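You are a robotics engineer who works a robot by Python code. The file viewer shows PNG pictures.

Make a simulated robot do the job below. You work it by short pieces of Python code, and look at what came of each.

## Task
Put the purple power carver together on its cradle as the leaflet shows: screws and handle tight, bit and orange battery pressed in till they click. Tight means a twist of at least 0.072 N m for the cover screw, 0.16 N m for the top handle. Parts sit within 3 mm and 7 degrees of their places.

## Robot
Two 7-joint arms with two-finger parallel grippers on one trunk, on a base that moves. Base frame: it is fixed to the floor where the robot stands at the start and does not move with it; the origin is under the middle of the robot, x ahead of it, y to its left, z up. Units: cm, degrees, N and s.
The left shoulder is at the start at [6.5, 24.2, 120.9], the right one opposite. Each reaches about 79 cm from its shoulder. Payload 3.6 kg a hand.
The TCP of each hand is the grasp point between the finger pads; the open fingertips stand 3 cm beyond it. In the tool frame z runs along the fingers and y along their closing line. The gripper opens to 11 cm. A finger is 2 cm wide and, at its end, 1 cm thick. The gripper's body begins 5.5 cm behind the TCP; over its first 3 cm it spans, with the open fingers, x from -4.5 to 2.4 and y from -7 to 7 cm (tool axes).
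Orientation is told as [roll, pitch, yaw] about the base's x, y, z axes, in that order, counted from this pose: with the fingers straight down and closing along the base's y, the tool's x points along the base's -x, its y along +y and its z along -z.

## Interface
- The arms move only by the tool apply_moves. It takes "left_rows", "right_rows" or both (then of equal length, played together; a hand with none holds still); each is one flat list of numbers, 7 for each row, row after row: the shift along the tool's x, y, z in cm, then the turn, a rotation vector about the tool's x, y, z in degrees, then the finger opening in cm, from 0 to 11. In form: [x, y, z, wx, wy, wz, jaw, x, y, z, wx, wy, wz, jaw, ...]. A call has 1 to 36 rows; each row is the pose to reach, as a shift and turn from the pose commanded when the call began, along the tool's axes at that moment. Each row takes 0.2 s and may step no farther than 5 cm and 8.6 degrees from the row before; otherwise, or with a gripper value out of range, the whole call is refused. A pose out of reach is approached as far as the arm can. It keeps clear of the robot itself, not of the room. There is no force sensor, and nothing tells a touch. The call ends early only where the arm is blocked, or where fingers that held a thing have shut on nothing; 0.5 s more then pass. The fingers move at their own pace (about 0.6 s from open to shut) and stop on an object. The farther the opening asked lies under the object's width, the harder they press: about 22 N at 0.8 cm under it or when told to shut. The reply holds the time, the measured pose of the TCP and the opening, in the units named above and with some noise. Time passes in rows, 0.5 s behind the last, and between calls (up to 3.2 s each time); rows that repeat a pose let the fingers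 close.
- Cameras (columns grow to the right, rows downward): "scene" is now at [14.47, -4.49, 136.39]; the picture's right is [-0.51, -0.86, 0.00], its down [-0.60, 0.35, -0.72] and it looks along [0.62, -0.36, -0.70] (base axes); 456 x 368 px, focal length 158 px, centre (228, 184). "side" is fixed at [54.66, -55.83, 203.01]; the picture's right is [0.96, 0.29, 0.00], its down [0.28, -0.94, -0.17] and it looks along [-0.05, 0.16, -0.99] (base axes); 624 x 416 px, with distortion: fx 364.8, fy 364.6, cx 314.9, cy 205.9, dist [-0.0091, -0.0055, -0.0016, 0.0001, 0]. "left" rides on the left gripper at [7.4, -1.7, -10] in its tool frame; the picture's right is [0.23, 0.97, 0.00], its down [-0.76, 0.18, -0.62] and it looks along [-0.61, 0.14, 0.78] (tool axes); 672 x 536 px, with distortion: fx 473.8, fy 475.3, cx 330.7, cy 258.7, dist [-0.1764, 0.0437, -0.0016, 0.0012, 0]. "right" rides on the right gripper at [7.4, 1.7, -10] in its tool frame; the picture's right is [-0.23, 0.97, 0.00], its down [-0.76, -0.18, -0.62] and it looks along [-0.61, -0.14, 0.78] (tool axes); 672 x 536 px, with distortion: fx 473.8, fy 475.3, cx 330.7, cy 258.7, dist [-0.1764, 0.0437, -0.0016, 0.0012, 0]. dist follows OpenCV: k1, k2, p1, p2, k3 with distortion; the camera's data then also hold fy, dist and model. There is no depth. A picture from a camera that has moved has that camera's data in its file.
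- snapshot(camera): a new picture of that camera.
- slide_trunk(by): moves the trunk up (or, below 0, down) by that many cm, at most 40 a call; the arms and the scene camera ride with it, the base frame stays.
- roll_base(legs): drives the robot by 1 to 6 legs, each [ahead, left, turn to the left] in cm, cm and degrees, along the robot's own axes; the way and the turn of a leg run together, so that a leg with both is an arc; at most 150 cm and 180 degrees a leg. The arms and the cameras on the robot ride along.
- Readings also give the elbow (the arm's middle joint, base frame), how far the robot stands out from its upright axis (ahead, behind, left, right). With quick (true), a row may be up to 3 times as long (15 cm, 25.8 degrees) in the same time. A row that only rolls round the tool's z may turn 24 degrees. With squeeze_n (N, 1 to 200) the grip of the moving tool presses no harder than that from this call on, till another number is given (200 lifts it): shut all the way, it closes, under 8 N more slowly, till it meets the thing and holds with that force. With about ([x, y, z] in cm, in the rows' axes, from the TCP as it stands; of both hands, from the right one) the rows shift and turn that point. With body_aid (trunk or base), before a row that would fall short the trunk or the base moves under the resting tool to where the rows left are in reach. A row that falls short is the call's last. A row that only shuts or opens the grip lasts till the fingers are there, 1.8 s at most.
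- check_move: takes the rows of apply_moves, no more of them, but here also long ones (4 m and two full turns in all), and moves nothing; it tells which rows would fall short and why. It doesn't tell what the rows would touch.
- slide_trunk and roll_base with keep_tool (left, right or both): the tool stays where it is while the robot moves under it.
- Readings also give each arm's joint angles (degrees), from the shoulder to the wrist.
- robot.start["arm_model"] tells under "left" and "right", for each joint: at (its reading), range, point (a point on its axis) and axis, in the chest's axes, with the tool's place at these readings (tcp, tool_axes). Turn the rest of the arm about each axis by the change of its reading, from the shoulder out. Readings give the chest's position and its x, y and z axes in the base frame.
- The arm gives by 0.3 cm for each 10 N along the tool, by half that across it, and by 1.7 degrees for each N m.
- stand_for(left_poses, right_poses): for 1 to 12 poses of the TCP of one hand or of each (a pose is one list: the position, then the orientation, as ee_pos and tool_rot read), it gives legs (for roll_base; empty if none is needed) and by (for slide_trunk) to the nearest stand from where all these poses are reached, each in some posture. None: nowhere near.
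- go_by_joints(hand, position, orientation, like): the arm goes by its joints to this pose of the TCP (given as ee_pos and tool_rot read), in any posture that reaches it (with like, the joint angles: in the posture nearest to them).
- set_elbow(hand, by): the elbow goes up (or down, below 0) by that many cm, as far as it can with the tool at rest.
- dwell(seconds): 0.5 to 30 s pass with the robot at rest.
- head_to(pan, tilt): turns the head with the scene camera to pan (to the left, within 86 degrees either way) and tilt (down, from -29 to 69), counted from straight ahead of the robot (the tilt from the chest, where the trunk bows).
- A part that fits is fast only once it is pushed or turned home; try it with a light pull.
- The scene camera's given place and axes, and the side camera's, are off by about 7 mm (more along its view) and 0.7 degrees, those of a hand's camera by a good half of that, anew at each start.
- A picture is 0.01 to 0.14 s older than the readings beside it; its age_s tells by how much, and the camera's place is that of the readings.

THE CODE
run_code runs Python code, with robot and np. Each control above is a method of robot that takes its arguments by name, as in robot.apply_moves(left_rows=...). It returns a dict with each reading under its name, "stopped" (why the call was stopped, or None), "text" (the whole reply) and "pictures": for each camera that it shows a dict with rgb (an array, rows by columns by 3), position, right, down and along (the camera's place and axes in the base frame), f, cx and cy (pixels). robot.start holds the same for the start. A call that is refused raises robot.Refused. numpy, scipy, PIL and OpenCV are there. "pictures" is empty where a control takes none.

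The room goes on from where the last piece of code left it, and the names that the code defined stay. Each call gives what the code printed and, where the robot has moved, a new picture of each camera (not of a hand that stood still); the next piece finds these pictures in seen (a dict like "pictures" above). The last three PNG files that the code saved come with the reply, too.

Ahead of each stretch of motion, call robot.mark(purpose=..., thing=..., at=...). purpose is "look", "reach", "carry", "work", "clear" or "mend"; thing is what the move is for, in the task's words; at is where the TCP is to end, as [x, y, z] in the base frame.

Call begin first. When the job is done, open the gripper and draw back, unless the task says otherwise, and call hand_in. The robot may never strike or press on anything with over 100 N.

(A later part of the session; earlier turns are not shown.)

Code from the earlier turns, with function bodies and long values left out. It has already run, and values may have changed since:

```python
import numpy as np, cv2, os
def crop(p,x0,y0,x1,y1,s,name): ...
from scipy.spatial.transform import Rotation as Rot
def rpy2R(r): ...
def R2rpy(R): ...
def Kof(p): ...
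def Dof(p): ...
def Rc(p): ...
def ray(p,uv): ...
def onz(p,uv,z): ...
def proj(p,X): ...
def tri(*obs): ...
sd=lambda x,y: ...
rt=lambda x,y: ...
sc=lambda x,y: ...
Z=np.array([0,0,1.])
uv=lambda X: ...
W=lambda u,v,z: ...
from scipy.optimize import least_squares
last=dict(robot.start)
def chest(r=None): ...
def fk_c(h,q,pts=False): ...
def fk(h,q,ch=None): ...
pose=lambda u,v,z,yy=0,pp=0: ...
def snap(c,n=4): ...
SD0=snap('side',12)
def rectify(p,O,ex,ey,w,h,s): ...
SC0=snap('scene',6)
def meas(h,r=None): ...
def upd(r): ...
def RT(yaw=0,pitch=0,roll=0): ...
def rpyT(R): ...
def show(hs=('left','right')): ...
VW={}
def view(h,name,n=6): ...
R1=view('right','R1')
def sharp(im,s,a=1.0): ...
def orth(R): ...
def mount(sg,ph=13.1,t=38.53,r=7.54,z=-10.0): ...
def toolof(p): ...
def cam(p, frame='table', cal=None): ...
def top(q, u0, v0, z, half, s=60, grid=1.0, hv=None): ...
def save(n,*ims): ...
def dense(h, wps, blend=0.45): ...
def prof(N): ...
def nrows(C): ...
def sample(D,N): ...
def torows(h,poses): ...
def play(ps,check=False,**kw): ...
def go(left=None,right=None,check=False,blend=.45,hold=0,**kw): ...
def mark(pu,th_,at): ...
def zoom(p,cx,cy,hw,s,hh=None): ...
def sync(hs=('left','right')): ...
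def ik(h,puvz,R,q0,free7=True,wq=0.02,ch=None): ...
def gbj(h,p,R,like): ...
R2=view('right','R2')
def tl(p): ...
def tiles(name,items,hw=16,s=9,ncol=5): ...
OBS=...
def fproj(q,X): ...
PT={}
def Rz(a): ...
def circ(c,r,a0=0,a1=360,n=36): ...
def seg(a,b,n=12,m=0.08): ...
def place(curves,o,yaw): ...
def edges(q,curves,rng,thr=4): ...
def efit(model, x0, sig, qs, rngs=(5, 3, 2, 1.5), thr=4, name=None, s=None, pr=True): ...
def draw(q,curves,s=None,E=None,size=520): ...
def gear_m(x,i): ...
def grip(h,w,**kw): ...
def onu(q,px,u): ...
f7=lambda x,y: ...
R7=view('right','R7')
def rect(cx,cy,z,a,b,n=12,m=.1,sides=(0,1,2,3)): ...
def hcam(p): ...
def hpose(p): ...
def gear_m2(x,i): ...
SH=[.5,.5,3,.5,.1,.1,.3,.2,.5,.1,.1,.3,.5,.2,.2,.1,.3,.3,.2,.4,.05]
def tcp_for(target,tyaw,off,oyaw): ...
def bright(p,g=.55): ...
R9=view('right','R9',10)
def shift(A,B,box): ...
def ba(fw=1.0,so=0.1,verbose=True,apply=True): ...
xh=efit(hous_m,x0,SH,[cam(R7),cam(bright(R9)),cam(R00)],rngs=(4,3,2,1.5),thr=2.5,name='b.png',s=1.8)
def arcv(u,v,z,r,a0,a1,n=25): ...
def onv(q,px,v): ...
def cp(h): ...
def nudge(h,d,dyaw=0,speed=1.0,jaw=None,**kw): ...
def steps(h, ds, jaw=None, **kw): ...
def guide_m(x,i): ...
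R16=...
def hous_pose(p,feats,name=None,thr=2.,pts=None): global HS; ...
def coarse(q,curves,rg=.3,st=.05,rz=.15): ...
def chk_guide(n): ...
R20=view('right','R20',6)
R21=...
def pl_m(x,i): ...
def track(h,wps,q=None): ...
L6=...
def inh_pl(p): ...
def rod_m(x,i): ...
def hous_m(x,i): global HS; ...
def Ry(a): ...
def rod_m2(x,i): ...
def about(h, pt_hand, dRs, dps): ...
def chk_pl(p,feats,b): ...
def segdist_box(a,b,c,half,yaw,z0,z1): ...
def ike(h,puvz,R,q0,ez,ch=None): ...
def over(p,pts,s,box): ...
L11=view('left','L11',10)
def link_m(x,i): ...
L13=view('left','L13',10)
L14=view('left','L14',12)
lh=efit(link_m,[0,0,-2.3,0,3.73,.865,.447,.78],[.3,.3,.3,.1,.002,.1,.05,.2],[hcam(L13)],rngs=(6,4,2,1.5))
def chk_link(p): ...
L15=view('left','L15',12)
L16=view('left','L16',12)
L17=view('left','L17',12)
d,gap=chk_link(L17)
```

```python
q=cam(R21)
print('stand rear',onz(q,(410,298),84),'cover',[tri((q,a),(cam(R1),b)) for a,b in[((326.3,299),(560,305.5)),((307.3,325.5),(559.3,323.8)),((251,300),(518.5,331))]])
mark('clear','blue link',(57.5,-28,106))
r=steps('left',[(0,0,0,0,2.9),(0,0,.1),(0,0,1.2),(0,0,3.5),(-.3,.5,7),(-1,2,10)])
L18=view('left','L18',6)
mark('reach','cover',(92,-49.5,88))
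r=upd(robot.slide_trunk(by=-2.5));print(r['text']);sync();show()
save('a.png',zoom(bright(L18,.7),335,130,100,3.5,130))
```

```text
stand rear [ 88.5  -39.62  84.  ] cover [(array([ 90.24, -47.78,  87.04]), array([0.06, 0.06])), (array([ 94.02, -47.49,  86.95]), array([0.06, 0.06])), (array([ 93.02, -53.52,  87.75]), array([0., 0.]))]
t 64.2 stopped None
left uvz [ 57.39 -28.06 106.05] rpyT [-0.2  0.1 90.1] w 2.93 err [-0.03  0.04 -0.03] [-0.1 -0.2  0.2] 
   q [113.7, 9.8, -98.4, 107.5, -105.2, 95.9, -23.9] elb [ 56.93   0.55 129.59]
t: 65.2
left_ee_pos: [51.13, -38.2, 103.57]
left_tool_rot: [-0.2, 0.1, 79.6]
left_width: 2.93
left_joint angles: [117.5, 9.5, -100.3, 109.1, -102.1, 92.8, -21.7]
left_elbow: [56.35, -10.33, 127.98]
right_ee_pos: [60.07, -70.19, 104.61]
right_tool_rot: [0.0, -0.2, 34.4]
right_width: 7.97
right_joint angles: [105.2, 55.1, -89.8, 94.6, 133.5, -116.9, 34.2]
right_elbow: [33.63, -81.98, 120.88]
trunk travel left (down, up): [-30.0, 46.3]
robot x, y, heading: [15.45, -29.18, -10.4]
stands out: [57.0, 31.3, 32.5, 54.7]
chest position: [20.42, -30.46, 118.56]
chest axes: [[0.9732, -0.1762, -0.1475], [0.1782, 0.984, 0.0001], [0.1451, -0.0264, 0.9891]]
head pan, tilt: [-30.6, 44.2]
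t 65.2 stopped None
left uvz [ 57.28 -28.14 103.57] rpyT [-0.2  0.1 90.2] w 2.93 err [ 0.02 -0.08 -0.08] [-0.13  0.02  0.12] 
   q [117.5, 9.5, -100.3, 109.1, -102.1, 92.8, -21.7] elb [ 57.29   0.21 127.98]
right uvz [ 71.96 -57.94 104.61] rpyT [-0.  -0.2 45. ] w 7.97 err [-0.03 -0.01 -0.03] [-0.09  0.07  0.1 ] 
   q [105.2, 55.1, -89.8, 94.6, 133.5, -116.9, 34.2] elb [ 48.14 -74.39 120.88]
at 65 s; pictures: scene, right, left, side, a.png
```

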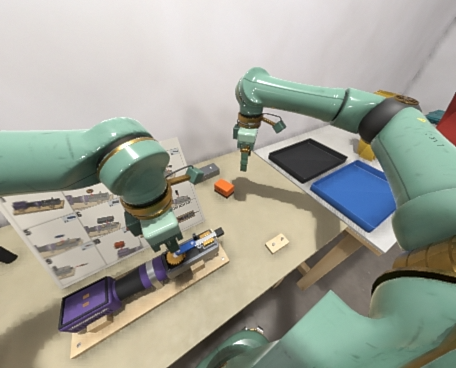

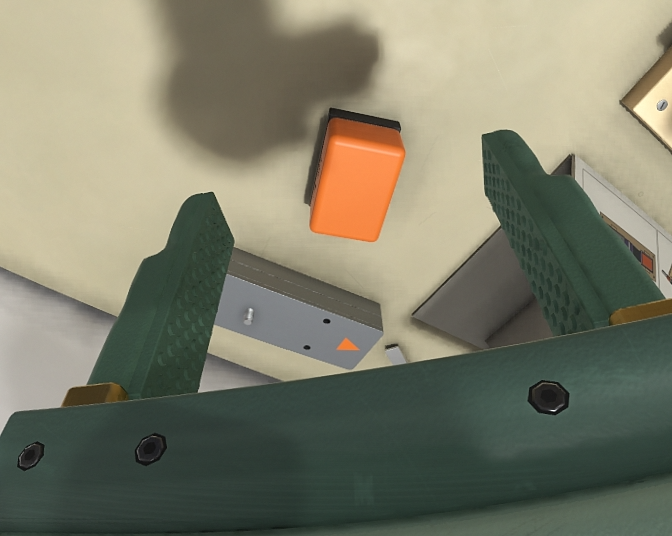

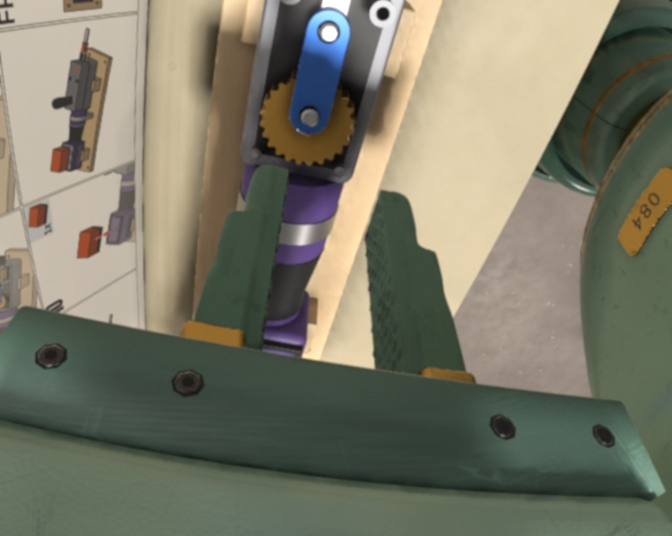

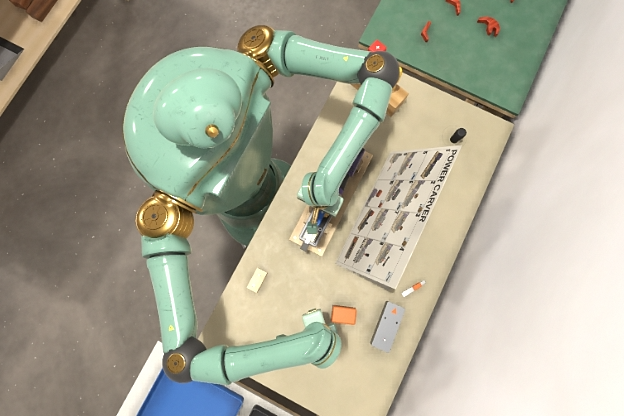

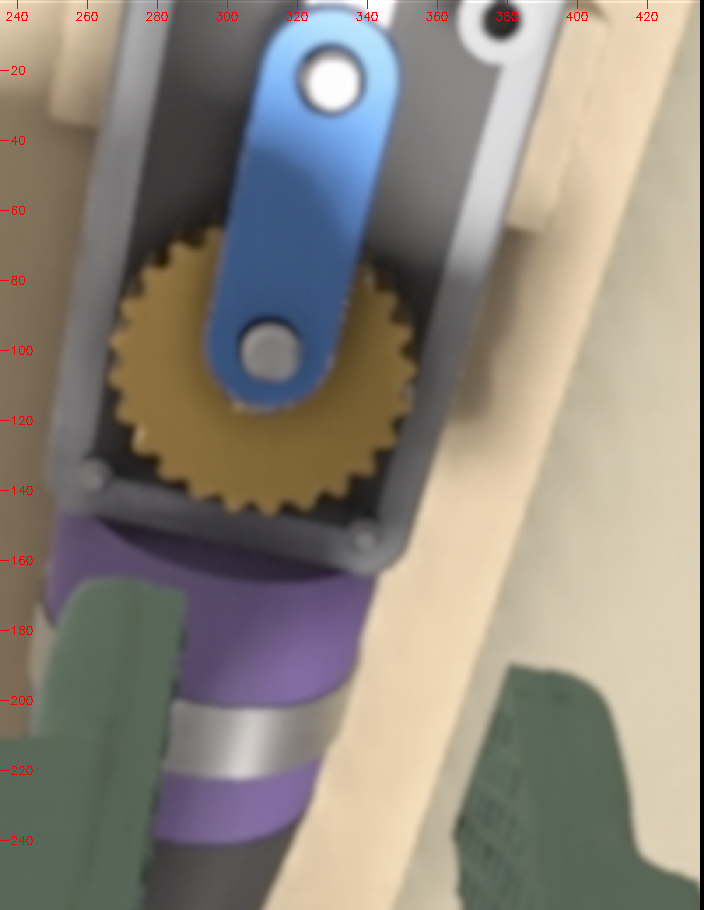

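```python
L19=view('left','L19',6);R22=view('right','R22',6);S19=view('side','S19',6)
B0=uv(np.array([15.45,-29.18,0]));print(B0)
def ring(p,items,s=1.5):
    q=cam(p);im=cv2.resize(bright(p,.75)['rgb'],None,fx=s,fy=s,interpolation=cv2.INTER_CUBIC)
    for c,rr,col in items:
        X=circ(c,rr,n=120);cc=(X-q['position'])@Rc(q);ok=(cc[:,2]>1)&(np.hypot(cc[:,0],cc[:,1])<1.3*cc[:,2])
        for x in fproj(q,X[ok]): cv2.circle(im,tuple((x*s).astype(int)),1,col,-1)
    return im
it=[((B0[0],B0[1],84),15,(255,0,0)),((B0[0],B0[1],84),19,(255,255,0)),((B0[0],B0[1],55),15,(0,0,255))]
save('a.png',ring(L19,it)[:,500:],ring(L11,it)[:,500:],ring(R2,it)[:,600:])
save('b.png',ring(SD0,[((0,0,84),15,(255,0,0)),((0,0,84),19,(255,255,0)),((0,0,55),15,(0,0,255))],3)[:650,350:1000],ring(S19,it,3)[200:850,400:1050])
q=cam(SC0)
print('trestle feet',[onz(q,(x/2.6,y/2.6),0) for x,y in[(450,807),(467,795),(388,835),(770,666),(783,660),(843,682)]])
print('table edge',onz(cam(L11),(250,323.5),84),onz(cam(L11),(600,304),84),onz(cam(L19),(560,110),84),onz(cam(R2),(633,60),84))
```

```text
[ 20.55 -25.84   0.  ]
trestle feet [array([44.  , 27.36,  0.  ]), array([45.03, 22.85,  0.  ]), array([43.64, 42.6 ,  0.  ]), array([ 45.51, -73.77,   0.  ]), array([ 45.66, -78.97,   0.  ]), array([ 33.56, -92.26,   0.  ])]
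table edge [41.77 15.02 84.  ] [41.58 -4.7  84.  ] [ 41.71 -29.06  84.  ] [ 41.43 -50.84  84.  ]
at 65 s; pictures: a.png, b.png
```

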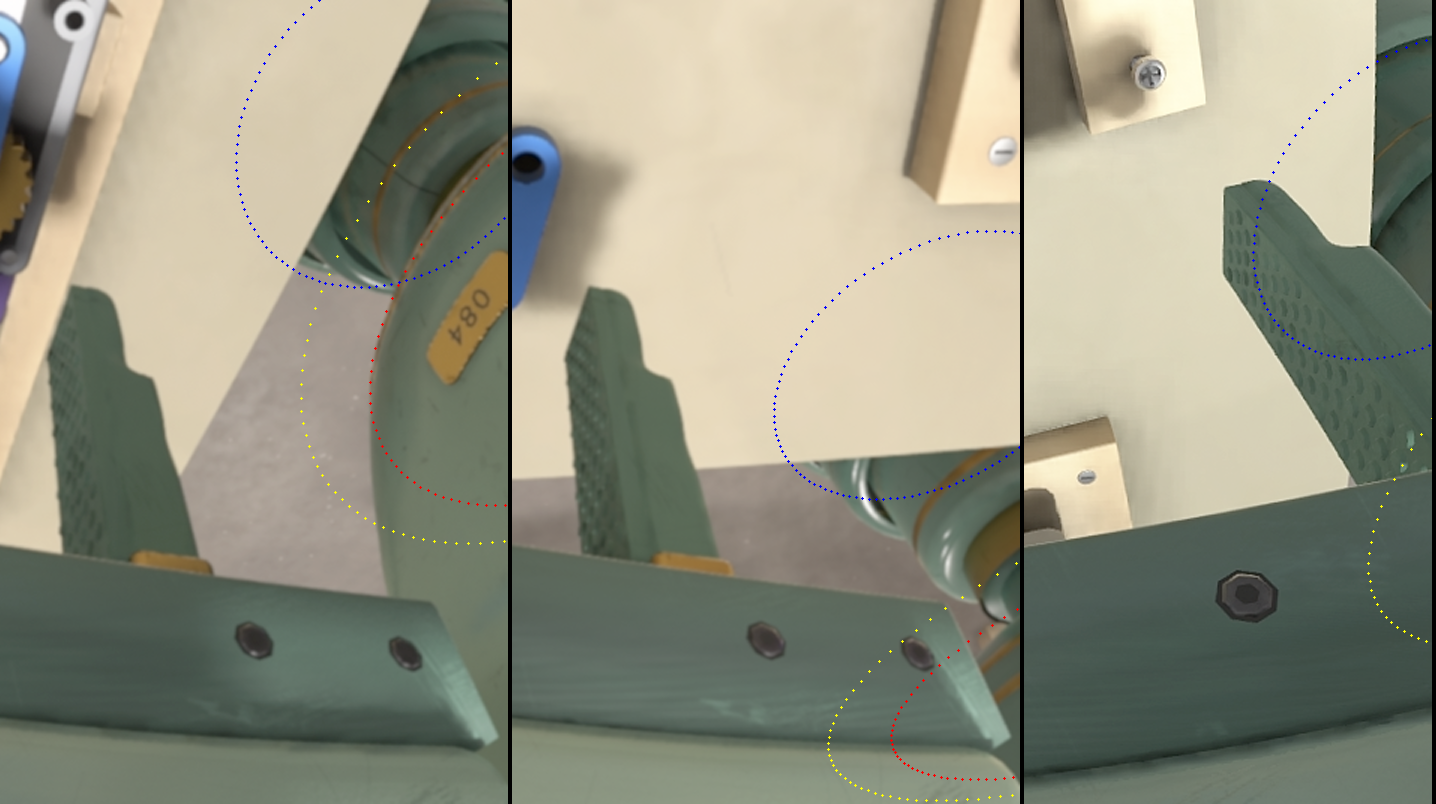

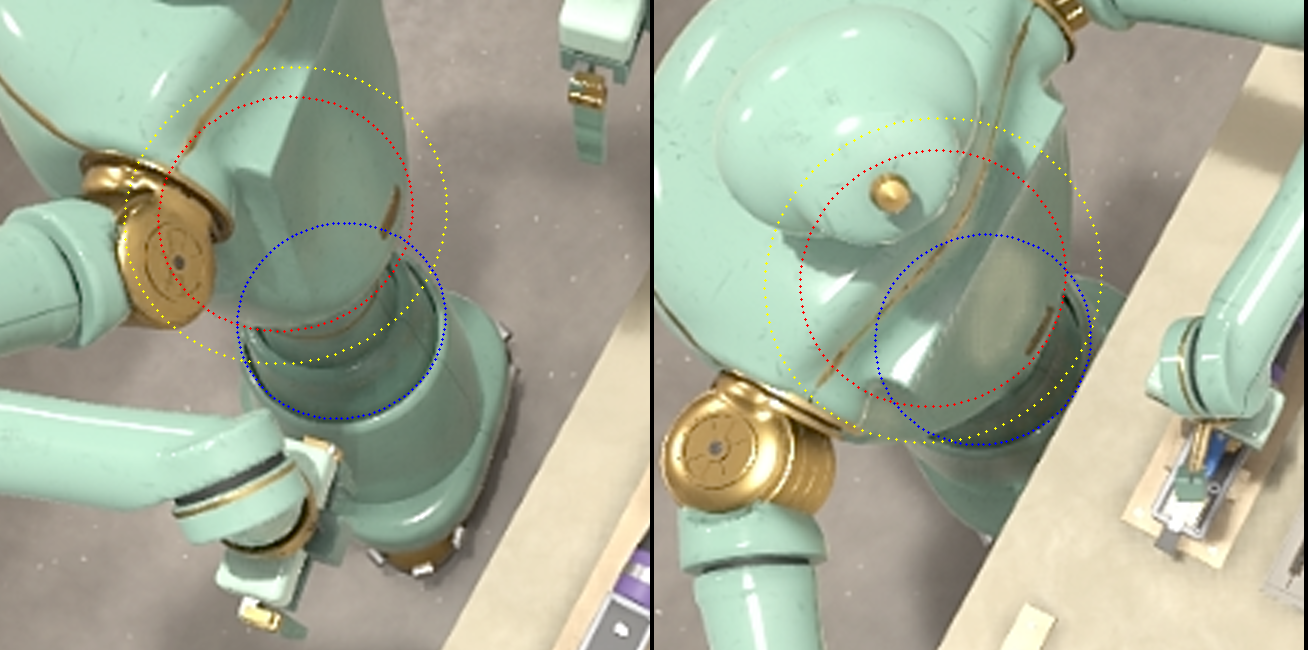

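```python
def chest_at(u0,v0,hd,dz=0):
    c,C=chest();x,y,h=last['robot x, y, heading'];b=np.array([x,y,0]);Rr=Rz(hd-10.6-h)
    fw=Rz(h)[:,0];c=c+fw*(-dz*.26)+Z*dz;C=Rot.from_rotvec(Rz(h)[:,1]*np.radians(-dz*.5)).as_matrix()@C
    return Rr@(c-b)+W(u0,v0,0),Rr@C
np.set_printoptions(precision=0)
KR=[('cover',(92,-49.4,87.8),84),('cov pl',(58.35,-31.2,95.2),270),('scr',(49.3,-54,88.8),180),('scr pl',(56.5,-33.3,99),180)]
KL=[('red',(51.6,20.6,102),256),('drive',(60.2,-33.3,112),256),('drive',(56.5,-33.3,112),256)]
for st in[(23,-26,10),(23,-26,16),(23,-31,14)]:
    ch=chest_at(*st);print(st)
    for k,p,y in KR:
        q,e,el=ik('right',p,RT(y),[88,30,-97,80,110,-95,-50],ch=ch);print('  R',k,q,round(e,2),el)
    for k,p,y in KL:
        q,e,el=ik('left',p,RT(y),[115,20,-100,100,-105,95,100],ch=ch);print('  L',k,q,round(e,2),el)
np.set_printoptions(precision=2)
```

```text
(23, -26, 10)
  R cover [ 88.  28. -95.  36. 120. -92. -38.] 0.02 [ 64. -56. 113.]
  R cov pl [  94.   35.  -95.  131.  116. -105. -131.] 0.01 [ 64. -60. 116.]
  R scr [  75.   91. -101.  144.   90.  -84.  -89.] 4.47 [ 42. -79. 117.]
  R scr pl [  99.   39.  -91.  138.  124. -108.  -37.] 0.01 [ 63. -62. 118.]
  L red [ 115.   88. -101.  123. -125.  115.   63.] 0.01 [ 24.  30. 119.]
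  L drive [124. -11. -91.  83. -98. 106. 126.] 0.0 [ 54.  -5. 131.]
  L drive [125. -10. -89.  91. -97. 104. 133.] 0.0 [ 54.  -4. 132.]
(23, -26, 16)
  R cover [ 89.  42. -96.  51. 119. -91. -32.] 0.01 [ 65. -59. 114.]
  R cov pl [  94.   43.  -95.  137.  115. -105. -126.] 0.01 [ 66. -59. 116.]
  R scr [  71.  102. -103.  144.   86.  -74.  -97.] 5.67 [ 42. -78. 119.]
  R scr pl [  99.   47.  -91.  143.  124. -108.  -33.] 0.01 [ 65. -61. 118.]
  L red [ 116.   77. -104.  118. -121.  110.   65.] 0.01 [ 24.  30. 121.]
  L drive [124. -18. -90.  77. -98. 106. 120.] 0.01 [ 51.  -6. 131.]
  L drive [125. -16. -88.  86. -97. 104. 128.] 0.0 [ 51.  -5. 132.]
(23, -31, 14)
  R cover [ 89.  32. -95.  46. 118. -92. -28.] 0.01 [ 66. -60. 113.]
  R cov pl [  94.   30.  -94.  128.  116. -105. -125.] 0.0 [ 67. -59. 116.]
  R scr [  73.   81. -101.  144.   90.  -88.  -74.] 6.19 [ 50. -81. 115.]
  R scr pl [  99.   33.  -91.  135.  124. -108.  -30.] 0.01 [ 66. -61. 118.]
  L red [ 115.   83. -103.  112. -124.  113.   54.] 0.01 [ 23.  25. 120.]
  L drive [124.  -6. -91.  89. -98. 105. 123.] 0.0 [ 53.  -5. 131.]
  L drive [125.  -5. -89.  97. -97. 104. 130.] 0.0 [ 52.  -5. 132.]
at 65 s; pictures: none, as the robot has not moved
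```

```python
mark('reach','cover',(92,-49.4,88))
r=upd(robot.roll_base(legs=[[0,0,22]],keep_tool='right'));print(r['robot x, y, heading']);sync();show()
Rw=[((83,-54,101),RT(70),None),((91.9,-49.6,95),RT(85.5),8.,3.5)]
r=go(right=Rw,check=True)
print([(np.round(ps[3]).tolist(),np.round(ps[4]).tolist()) for q,e,ps in track('right',Rw)])
if 'every row' in r['text']:
    r=go(right=Rw);R23=view('right','R23',8);tl(R23)
```

```text
[15.29, -29.62, 11.6]
t 68.9 stopped None
left uvz [ 55.32 -13.95 103.52] rpyT [ -0.2   0.  112.1] w 2.93 err [ 0.01 -0.03 -0.13] [-0.01 -0.01 -0.11] 
   q [117.4, 9.5, -100.3, 109.1, -102.2, 92.7, -21.7] elb [ 44.67  12.47 127.77]
right uvz [ 72.09 -57.87 104.43] rpyT [ 0.1  0.  45.3] w 7.97 err [-0.06  0.05 -0.1 ] [ 0.04 -0.02 -0.  ] 
   q [106.8, 94.2, -88.1, 113.1, 136.5, -123.7, 39.4] elb [ 49.07 -74.58 118.59]
9 rows: every row is in reach
[([52.0, -73.0, 119.0], [61.0, -69.0, 120.0]), ([58.0, -68.0, 119.0], [67.0, -65.0, 119.0]), ([63.0, -63.0, 118.0], [72.0, -61.0, 117.0]), ([65.0, -59.0, 117.0], [74.0, -58.0, 116.0])]
t 71.9 stopped None
right uvz [ 91.89 -49.49  94.9 ] rpyT [ 0.   0.1 85.5] w 7.97 err [-0.01  0.11 -0.1 ] [-0.1   0.01  0.  ] 
   q [92.1, 53.0, -87.4, 56.1, 120.5, -103.5, -27.6] elb [ 64.6  -59.23 116.07]
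tool [ 91.96 -49.45  94.91] [-0.09 -0.05 85.42] vs cmd [ 0.06  0.15 -0.09] [ 0.04 -0.1  -0.08] w 7.97
at 72 s; pictures: scene, right, left, side
```

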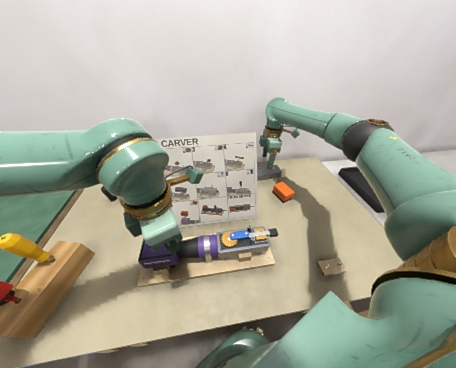

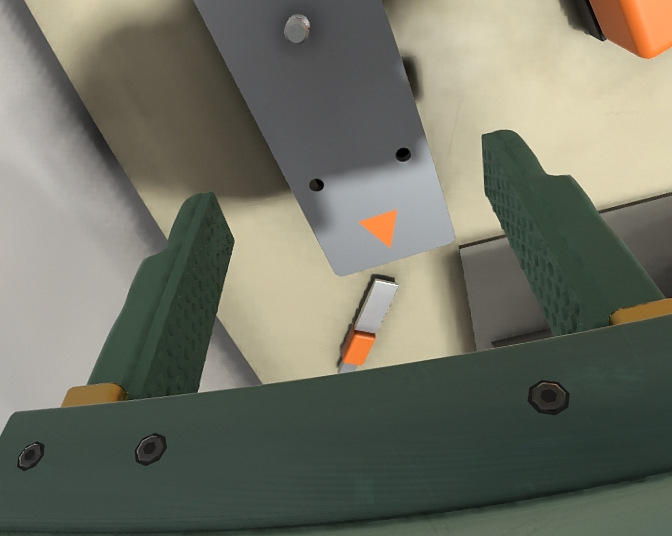

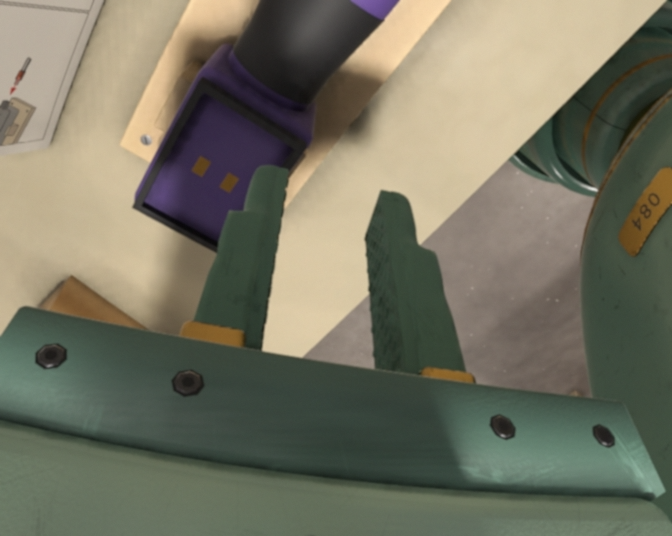

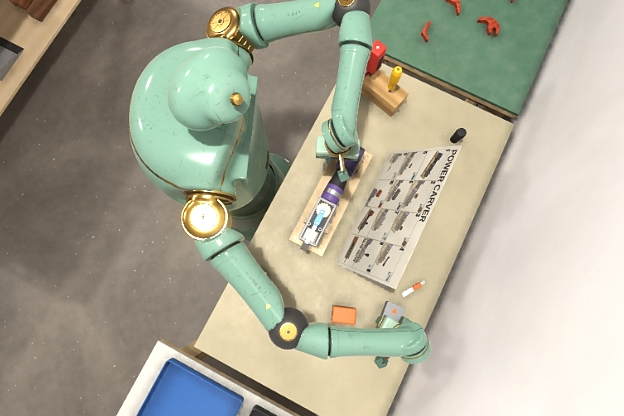

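```python
L20=view('left','L20',10)
def cov_m(x,i):
    u,v,z,yaw,b,a,hy,rh,sx,sz,rs,a2=x   # origin: midway between the holes, top face; +x to the arrow
    F={'holes':[circ((0,s*hy,0),rh) for s in(1,-1)],'sides':[seg((-6,s*b,0),(4.3,s*b,0),30,.02) for s in(1,-1)],'sidesn':[seg((-6.5,s*b,0),(-4,s*b,0),20,.02) for s in(1,-1)],'nose':[seg((a,-b,0),(a,b,0),16,.12)],'stud':[circ((-sx,0,sz),rs)],'rear':[seg((-a2,-b,0),(-a2,b,0),16,.12)]}
    return place([c for k in CS[i].split() for c in F[k]],(u,v,z),yaw)
q=cam(R23);h1=onz(q,(403,154.5),87.2);h2=onz(q,(316.5,184.5),87.2);print(h1,h2,np.linalg.norm(h1-h2))
CS=['holes sides nose']
SCv=np.array([.3,.3,.3,3,.1,.2,.002,.05,.3,.3,.05,.3])
xc=efit(cov_m,np.r_[(h1+h2)/2,94.,2.8,4.95,1.85,.3,6,1.2,.45,9.2],SCv,[q],rngs=(6,4,2,1.5),name='a.png')
save('b.png',top(q,93,-45,87.2,7,45,hv=13))
save('c.png',zoom(R23,370,320,60,7),zoom(R23,298,28,25,12))
```

```text
[ 90.1  -47.67  87.2 ] [ 93.81 -47.42  87.2 ] 3.7160655401479237
fit [91.959, -47.625, 87.346, 94.013, 2.898, 5.003, 1.85, 0.299, 6.0, 1.2, 0.45, 9.2] 
  +- [0.005, 0.024, 0.044, 0.067, 0.009, 0.018, 0.002, 0.003, 0.3, 0.3, 0.05, 0.3] med px 0.14 n 159
at 72 s; pictures: a.png, b.png, c.png
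```

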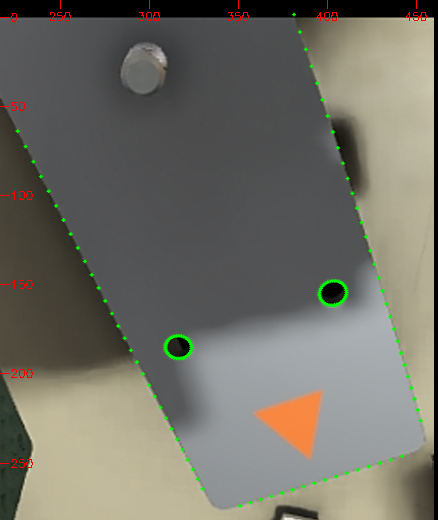

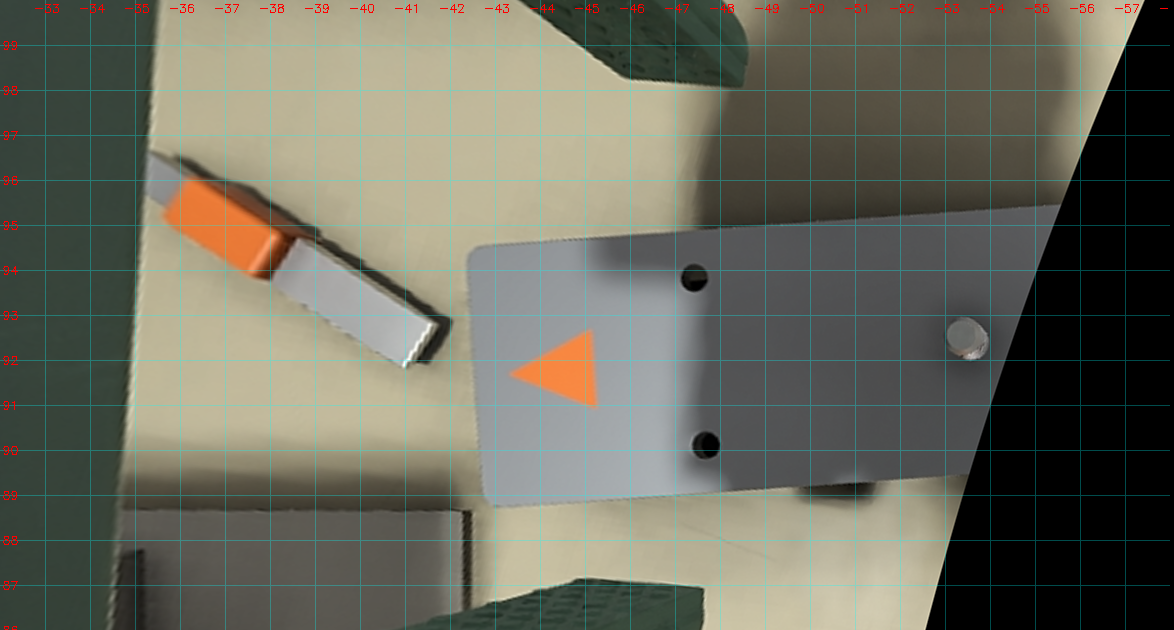

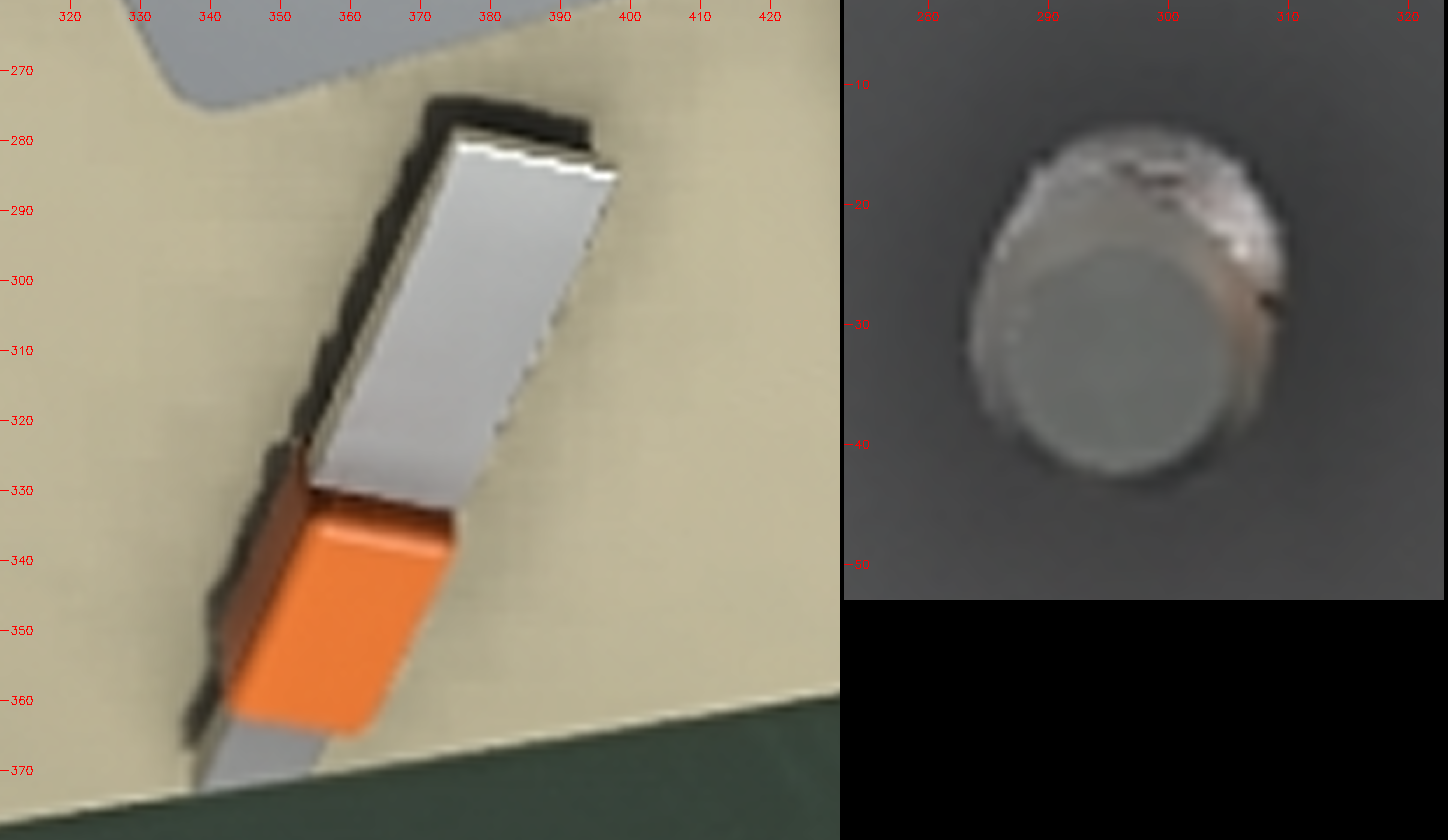

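```python
r=go(right=[((92.08,-49.8,91.5),RT(94),None,3.),((92.08,-49.8,88.1),None,None,1.8)])
R24=view('right','R24',6);tl(R24)
x=efit(cov_m,xc,SCv,[cam(R24)],rngs=(8,4,2,1.5))
if np.abs(x[:2]-xc[:2]).max()<.4:
    r=grip('right',4.8);R25=view('right','R25',8)
    CS=['holes sidesn nose']
    ch_=efit(cov_m,[2.1,0,-.7,0,2.9,5.,1.85,.3,6,1.2,.45,9.2],SCv,[hcam(R25)],rngs=(8,4,2,1.5),name='a.png')
```

```text
t 73.3 stopped None
right uvz [ 92.16 -49.75  88.18] rpyT [ 0.2  0.1 93.7] w 7.97 err [0.08 0.05 0.08] [-0.11  0.19 -0.3 ] 
   q [83.6, 49.6, -85.0, 49.3, 115.3, -94.6, -43.3] elb [ 64.91 -57.87 113.02]
tool [ 92.09 -49.79  87.97] [ 0.14  0.04 93.85] vs cmd [ 0.01  0.01 -0.13] [-0.05  0.14 -0.15] w 7.97
fit [91.834, -47.719, 87.168, 94.134, 2.893, 5.003, 1.85, 0.301, 6.0, 1.2, 0.45, 9.2] 
  +- [0.002, 0.02, 0.021, 0.044, 0.007, 0.2, 0.002, 0.003, 0.3, 0.3, 0.05, 0.3] med px 0.07 n 140
t 73.9 stopped None
right uvz [ 92.02 -49.76  88.15] rpyT [-0.3  0.1 93.8] w 5.76 err [-0.06  0.04  0.05] [-0.08 -0.31 -0.2 ] 
   q [83.6, 50.2, -85.1, 50.7, 114.8, -94.1, -42.7] elb [ 64.93 -58.37 112.83]
fit [2.102, -0.015, -0.853, 0.193, 2.896, 5.0, 1.85, 0.301, 6.0, 1.2, 0.45, 9.2] 
  +- [0.02, 0.004, 0.022, 0.041, 0.007, 0.2, 0.002, 0.003, 0.3, 0.3, 0.05, 0.3] med px 0.09 n 124
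at 74 s; pictures: scene, right, side, a.png
```

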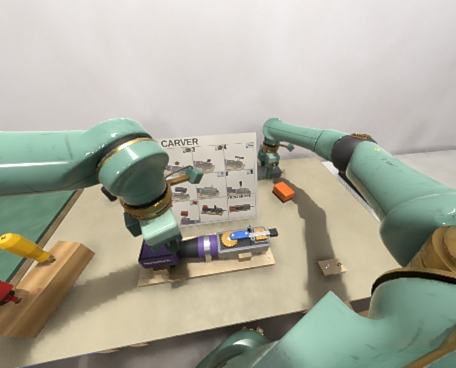

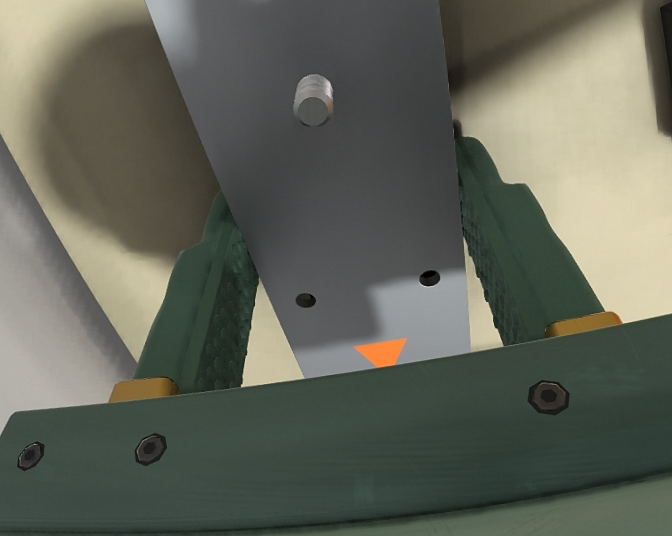

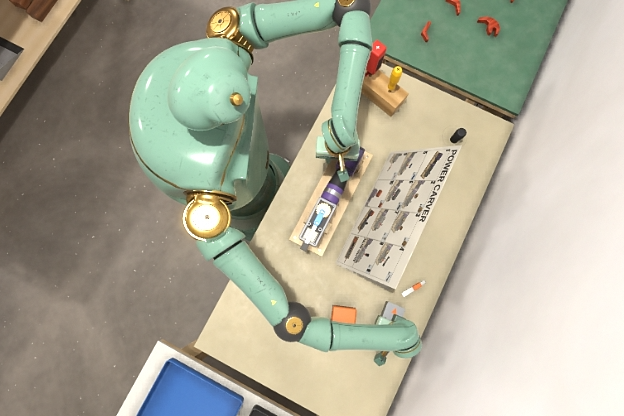

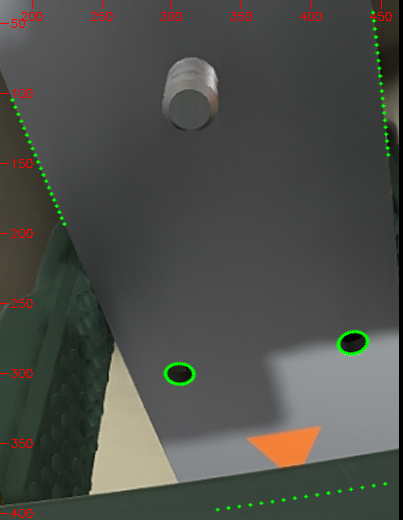

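```python
mark('carry','cover',(58.33,-31.2,95.5))
Rw=[((91.3,-51,94.5),RT(98),None,3.),((85,-55,100),RT(135),None),((72,-56,103),RT(200),None)]
Lw=[((54,-3,114),RT(165),None),((52,17,116),RT(222),6.5)]
r=go(right=Rw,left=Lw,check=True)
if 'every row' in r['text']:
    r=go(right=Rw,left=Lw)
    r=upd(robot.roll_base(legs=[[0,0,-22]],keep_tool='both'));print(r['robot x, y, heading']);sync();show()
    R26=view('right','R26',6);L21=view('left','L21',8)
    CS=['holes sidesn'];x=efit(cov_m,ch_,SCv,[hcam(R26)],rngs=(8,4,2,1.5))
```

```text
17 rows: every row is in reach
t 77.8 stopped None
left uvz [ 51.97  17.06 115.83] rpyT [  -0.1   -0.1 -137.9] w 6.53 err [-0.03  0.06 -0.17] [0.01 0.14 0.1 ] 
   q [135.1, 52.9, -108.0, 103.1, -107.1, 119.6, 27.3] elb [ 25.11  26.9  130.37]
right uvz [ 71.96 -55.97 103.06] rpyT [   0.2    0.1 -160.2] w 5.77 err [-0.04  0.03  0.06] [-0.15 -0.16 -0.2 ] 
   q [89.4, 93.0, -74.3, 115.5, 132.7, -117.8, -114.9] elb [ 49.56 -73.97 119.01]
[15.11, -29.44, -9.7]
t 81.3 stopped None
left uvz [ 51.83  17.21 115.86] rpyT [  -0.2   -0.2 -137.9] w 6.53 err [-0.06 -0.   -0.14] [-0.01  0.08 -0.16] 
   q [161.3, 88.9, -119.2, 119.9, -145.5, 164.6, 2.3] elb [ 29.51  29.31 120.55]
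right uvz [ 72.13 -55.75 103.  ] rpyT [  -0.1    0.  -159.7] w 5.77 err [ 0.02 -0.14  0.06] [-0.02  0.01  0.04] 
   q [95.5, 53.1, -78.9, 96.2, 131.4, -122.4, -114.4] elb [ 49.28 -73.23 117.63]
fit [2.095, -0.014, -0.856, 0.167, 2.89, 5.0, 1.85, 0.307, 6.0, 1.2, 0.45, 9.2] 
  +- [0.02, 0.004, 0.022, 0.046, 0.007, 0.2, 0.002, 0.003, 0.3, 0.3, 0.05, 0.3] med px 0.1 n 122
at 81 s; pictures: scene, right, left, side
```

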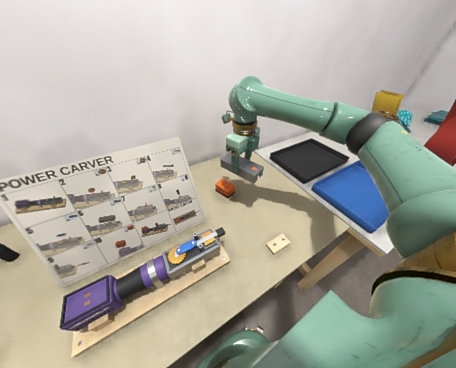

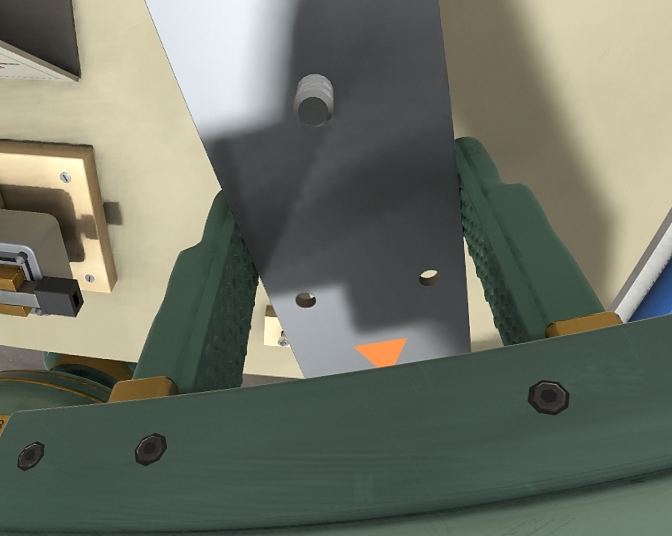

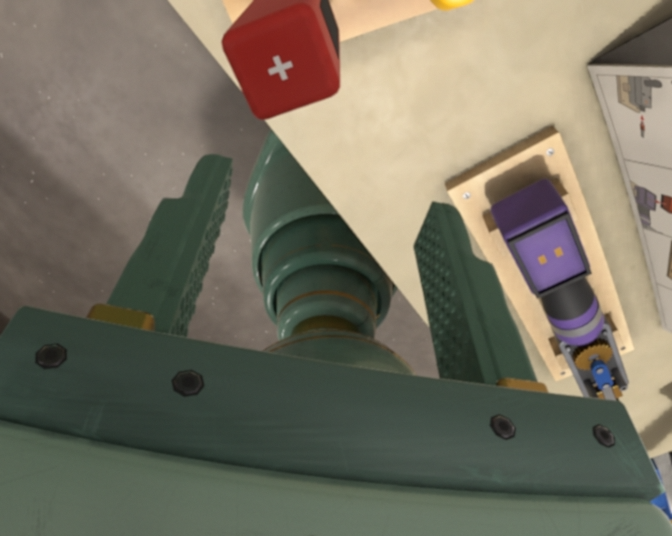

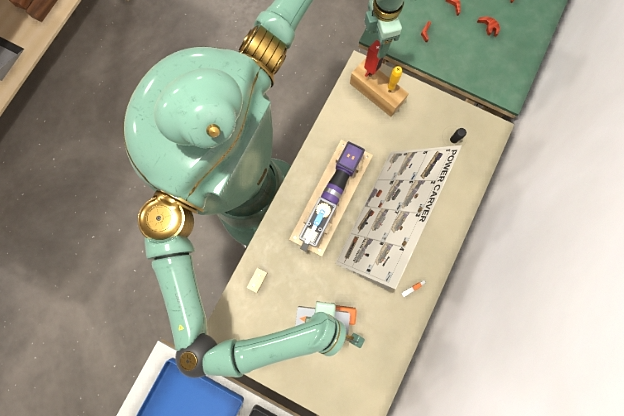

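```python
Rw=[((62,-45,103),RT(245),None),((58.33,-31.6,102.5),RT(269.7),None),((58.33,-31.2,100),None,None,2.)]
r=go(right=Rw,check=True)
if 'every row' in r['text']:
    r=go(right=Rw);R27=view('right','R27',8);tl(R27)
save('a.png',zoom(bright(R26,.5),55,290,40,10))
```

```text
12 rows: every row is in reach
t 84.3 stopped None
right uvz [ 58.16 -31.24 100.16] rpyT [  0.1   0.  -90.4] w 5.77 err [-0.17 -0.04  0.16] [-0.  -0.1 -0.1] 
   q [90.0, 23.7, -79.6, 119.0, 129.7, -124.2, -131.1] elb [ 57.59 -59.89 114.14]
tool [ 58.09 -31.19 100.16] [  0.12  -0.08 -90.39] vs cmd [-0.24  0.01  0.16] [-0.08 -0.12 -0.09] w 5.77
at 84 s; pictures: scene, right, side, a.png
```

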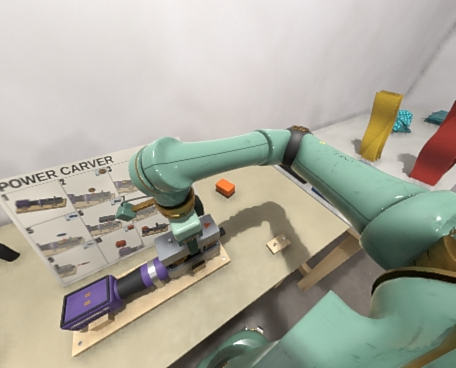

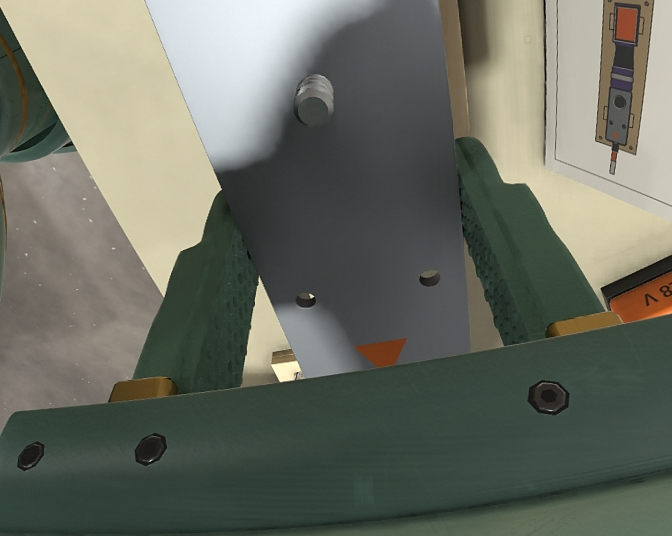

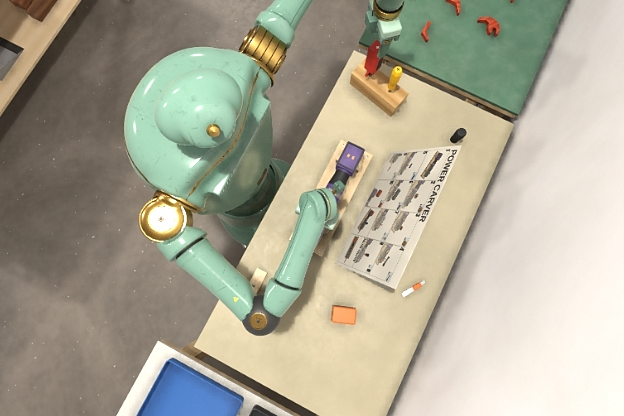

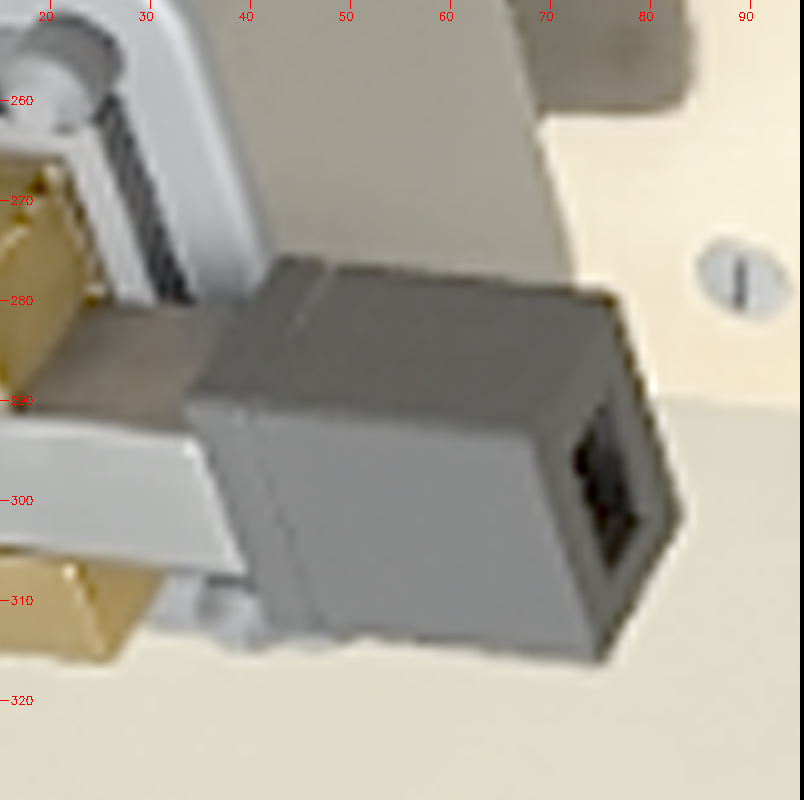

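```python
LO=PT['leaf'].copy();LEX=Rz(-.15)@np.array([0,1.,0]);LEY=Rz(-.15)@np.array([.5,0,.866])
def lrect(p,a,b,hw,s=40): return cv2.cvtColor(rectify(cam(p),LO+(a-hw)*LEX+(b-hw)*LEY,LEX,LEY,2*hw,2*hw,s),cv2.COLOR_RGB2GRAY).astype(np.float32)
def lmatch(ref,p,a,b,hw=.7,rg=.6,s=40):
    hp=lambda x:cv2.GaussianBlur(np.log(x+8),(0,0),1.5)
    T=hp(lrect(ref,a,b,hw));I=hp(lrect(p,a,b,hw+rg));M=cv2.matchTemplate(I,T,cv2.TM_CCOEFF_NORMED);_,mx,_,(i,j)=cv2.minMaxLoc(M)
    if not(0<i<M.shape[1]-1 and 0<j<M.shape[0]-1): return None,0
    sub=lambda a,b,c:.5*(a-c)/(a-2*b+c)
    da=(i+sub(*M[j,i-1:i+2]))/s-rg;db=(j+sub(*M[j-1:j+2,i]))/s-rg
    return fproj(cam(p),LO+(a+da)*LEX+(b+db)*LEY),mx
save('a.png',*[np.vstack([rectify(cam(p),LO-LEX-LEY,LEX,LEY,14,9,36) for p in pp]) for pp in((R16,R27),(R7,R9),(R20,L6))])
LP={'lfA':(1.0,1.0),'lfB':(2.3,4.9),'lfC':(3.4,3.9),'lfD':(3.4,5.9),'lfE':(5.8,4.9),'lfF':(9.3,4.9)}
for k,(a,b) in LP.items():
    OBS[k]={'R16':tuple(fproj(cam(R16),LO+a*LEX+b*LEY))};s=''
    for v in('R7','R9','L6','R27','R0'):
        x,m=lmatch(R16,VW[v],a,b);s+=' %s %.2f'%(v,m)
        if m>.85: OBS[k][v]=tuple(x)
    print(k,s)
```

```text
lfA  R7 0.00 R9 0.35 L6 0.88 R27 0.94 R0 0.88
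lfB  R7 0.49 R9 0.20 L6 0.98 R27 0.99 R0 0.95
lfC  R7 0.09 R9 0.03 L6 0.97 R27 0.99 R0 0.93
lfD  R7 0.00 R9 0.00 L6 0.98 R27 0.99 R0 0.97
lfE  R7 0.99 R9 0.29 L6 0.98 R27 0.99 R0 0.95
lfF  R7 0.96 R9 0.91 L6 0.00 R27 0.99 R0 0.88
at 84 s; pictures: a.png
```

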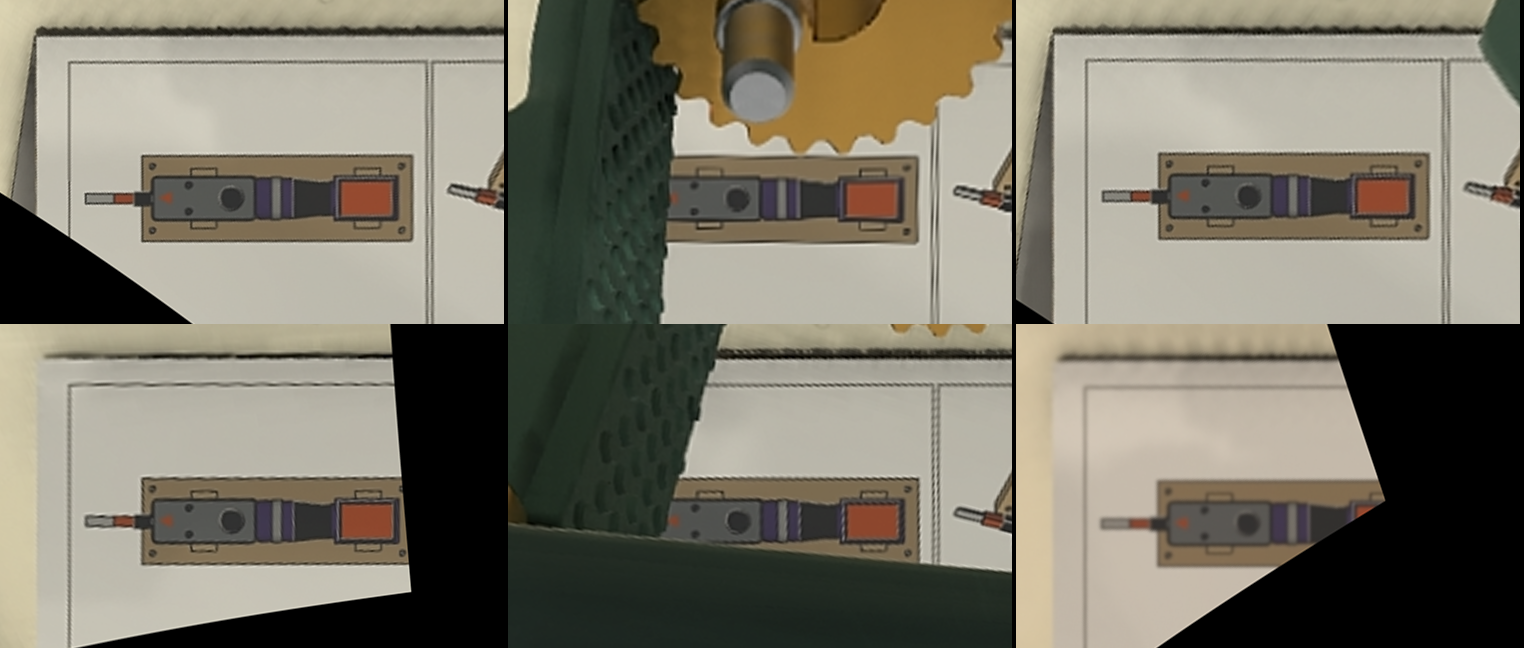

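```python
del OBS['lfF']['R9']
for k in LP: OBS[k].pop('R0',None)
OBS['cs1']['R26']=(89.1,278.3)
ba(so=.08,verbose=False)
print({k:np.round(PT[k],2).tolist() for k in list(LP)+['post1','cpNF','cpNB','cpRF','cpRB']})
HS=['shaft p1 NF NB RF RB si0 si1 si2 si3 so1 so2 so3','p1 NF NB RF si0 si1 si2 si3 so1 so2 so3','p2 NF NB si0 so0']
xh=efit(hous_m,xh,SH,[cam(R7),cam(bright(R9)),cam(bright(R16))],rngs=(4,3,2,1.5),thr=2.5)
def loc_leaf(p,sz=.06):
    p.pop('off',None);ob=[]
    for k,(a,b) in LP.items():
        x,m=lmatch(R16,p,*LAB[k])
        if m>.88: ob.append((PT[k],x))
    q=cam(p);X=np.array([o[0] for o in ob]);xs=np.array([o[1] for o in ob]);z0=(uv(p['tcp'][0])-hpose(p)[0])/2
    s=least_squares(lambda o:np.r_[((fproj(q,X-o)-xs)/.4).ravel(),(o-z0)/np.array([.1,.1,sz])],np.zeros(3));p['off']=s.x;print('leaf pts',len(ob),'off',s.x,'res',round(np.abs(s.fun[:-3]).max()*.4,2))
LAB={}
for k in LP:
    o,d=ray(cam(R16),OBS[k]['R16']);n=np.cross(LEX,LEY);X=o+d*((LO-o)@n)/(d@n);LAB[k]=((X-LO)@LEX,(X-LO)@LEY)
def chk_cov(p):
    loc_leaf(p);t,R=hpose(p);t=t+p['off'];A=Rz(-90.15);o=np.r_[xh[:2],0]
    f=lambda x:A.T@(t+R@(ch_[:3]+Rz(ch_[3])@np.array([x,0,-3.]))-o)
    a,b,c=f(4.3),f(0),f(-8.5);print('nose',a,'holes',b,'rear',c);d=A@np.array([xh[6]-b[0],-(a[1]+c[1])/2,0]);print('move',d,'height over deck',b[2]-(xh[8]-3));return d,b[2]-(xh[8]-3)
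d,hh=chk_cov(R27)
```

```text
right [-0.11 -0.65  0.65 -0.18  0.15  0.21] +- [0.03 0.02 0.06 0.08 0.07 0.06]
left [ 0.84 -0.04 -0.33 -0.09 -0.18 -0.45] +- [0.04 0.02 0.06 0.1  0.07 0.07] fing [-0.02 -0.    0.04]
offs {'L0': [-0.0, 0.06, 0.06], 'L1': [-0.03, -0.0, -0.02], 'L2': [0.01, 0.05, -0.01], 'L3': [0.05, -0.03, -0.05], 'L4': [-0.03, -0.09, 0.02], 'L6': [-0.14, 0.05, -0.07], 'R0': [-0.03, -0.06, 0.01], 'R1': [0.04, 0.06, 0.07], 'R16': [0.04, 0.06, -0.03], 'R2': [0.01, -0.04, 0.03], 'R26': [-0.04, -0.05, 0.01], 'R27': [0.02, -0.04, -0.0], 'R3': [0.12, 0.04, -0.0], 'R4': [0.03, -0.03, 0.06], 'R5': [0.01, 0.02, -0.02], 'R7': [-0.07, -0.07, -0.02], 'R9': [0.0, 0.06, -0.03]}
rms px 0.23 []
{'lfA': [69.49, -38.82, 85.35], 'lfB': [71.45, -37.53, 88.71], 'lfC': [70.95, -36.43, 87.85], 'lfD': [71.94, -36.43, 89.58], 'lfE': [71.45, -34.04, 88.72], 'lfF': [71.46, -30.55, 88.72], 'post1': [56.45, -33.24, 94.41], 'cpNF': [56.06, -37.6, 91.97], 'cpNB': [60.56, -37.6, 91.98], 'cpRF': [56.07, -24.74, 92.06], 'cpRB': [60.64, -24.7, 91.93]}
fit [58.332, -27.279, -90.181, 92.539, 0.601, 0.299, 5.978, 1.849, 94.396, 0.518, 0.261, 8.669, 91.729, 1.549, 1.654, 0.267, 10.323, -2.54, 2.25, 92.007, 0.151] 
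  +- [0.005, 0.012, 0.038, 0.02, 0.006, 0.013, 0.013, 0.003, 0.004, 0.003, 0.002, 0.013, 0.006, 0.004, 0.005, 0.005, 0.013, 0.014, 0.005, 0.008, 0.003] med px 0.19 n 602
leaf pts 6 off [ 0.03 -0.05 -0.02] res 0.11
nose [10.36 -0.22 96.3 ] holes [ 6.06 -0.22 96.29] rear [-2.44 -0.21 96.28]
move [0.22 0.08 0.  ] height over deck 4.893711427421209
at 84 s; pictures: none, as the robot has not moved
```

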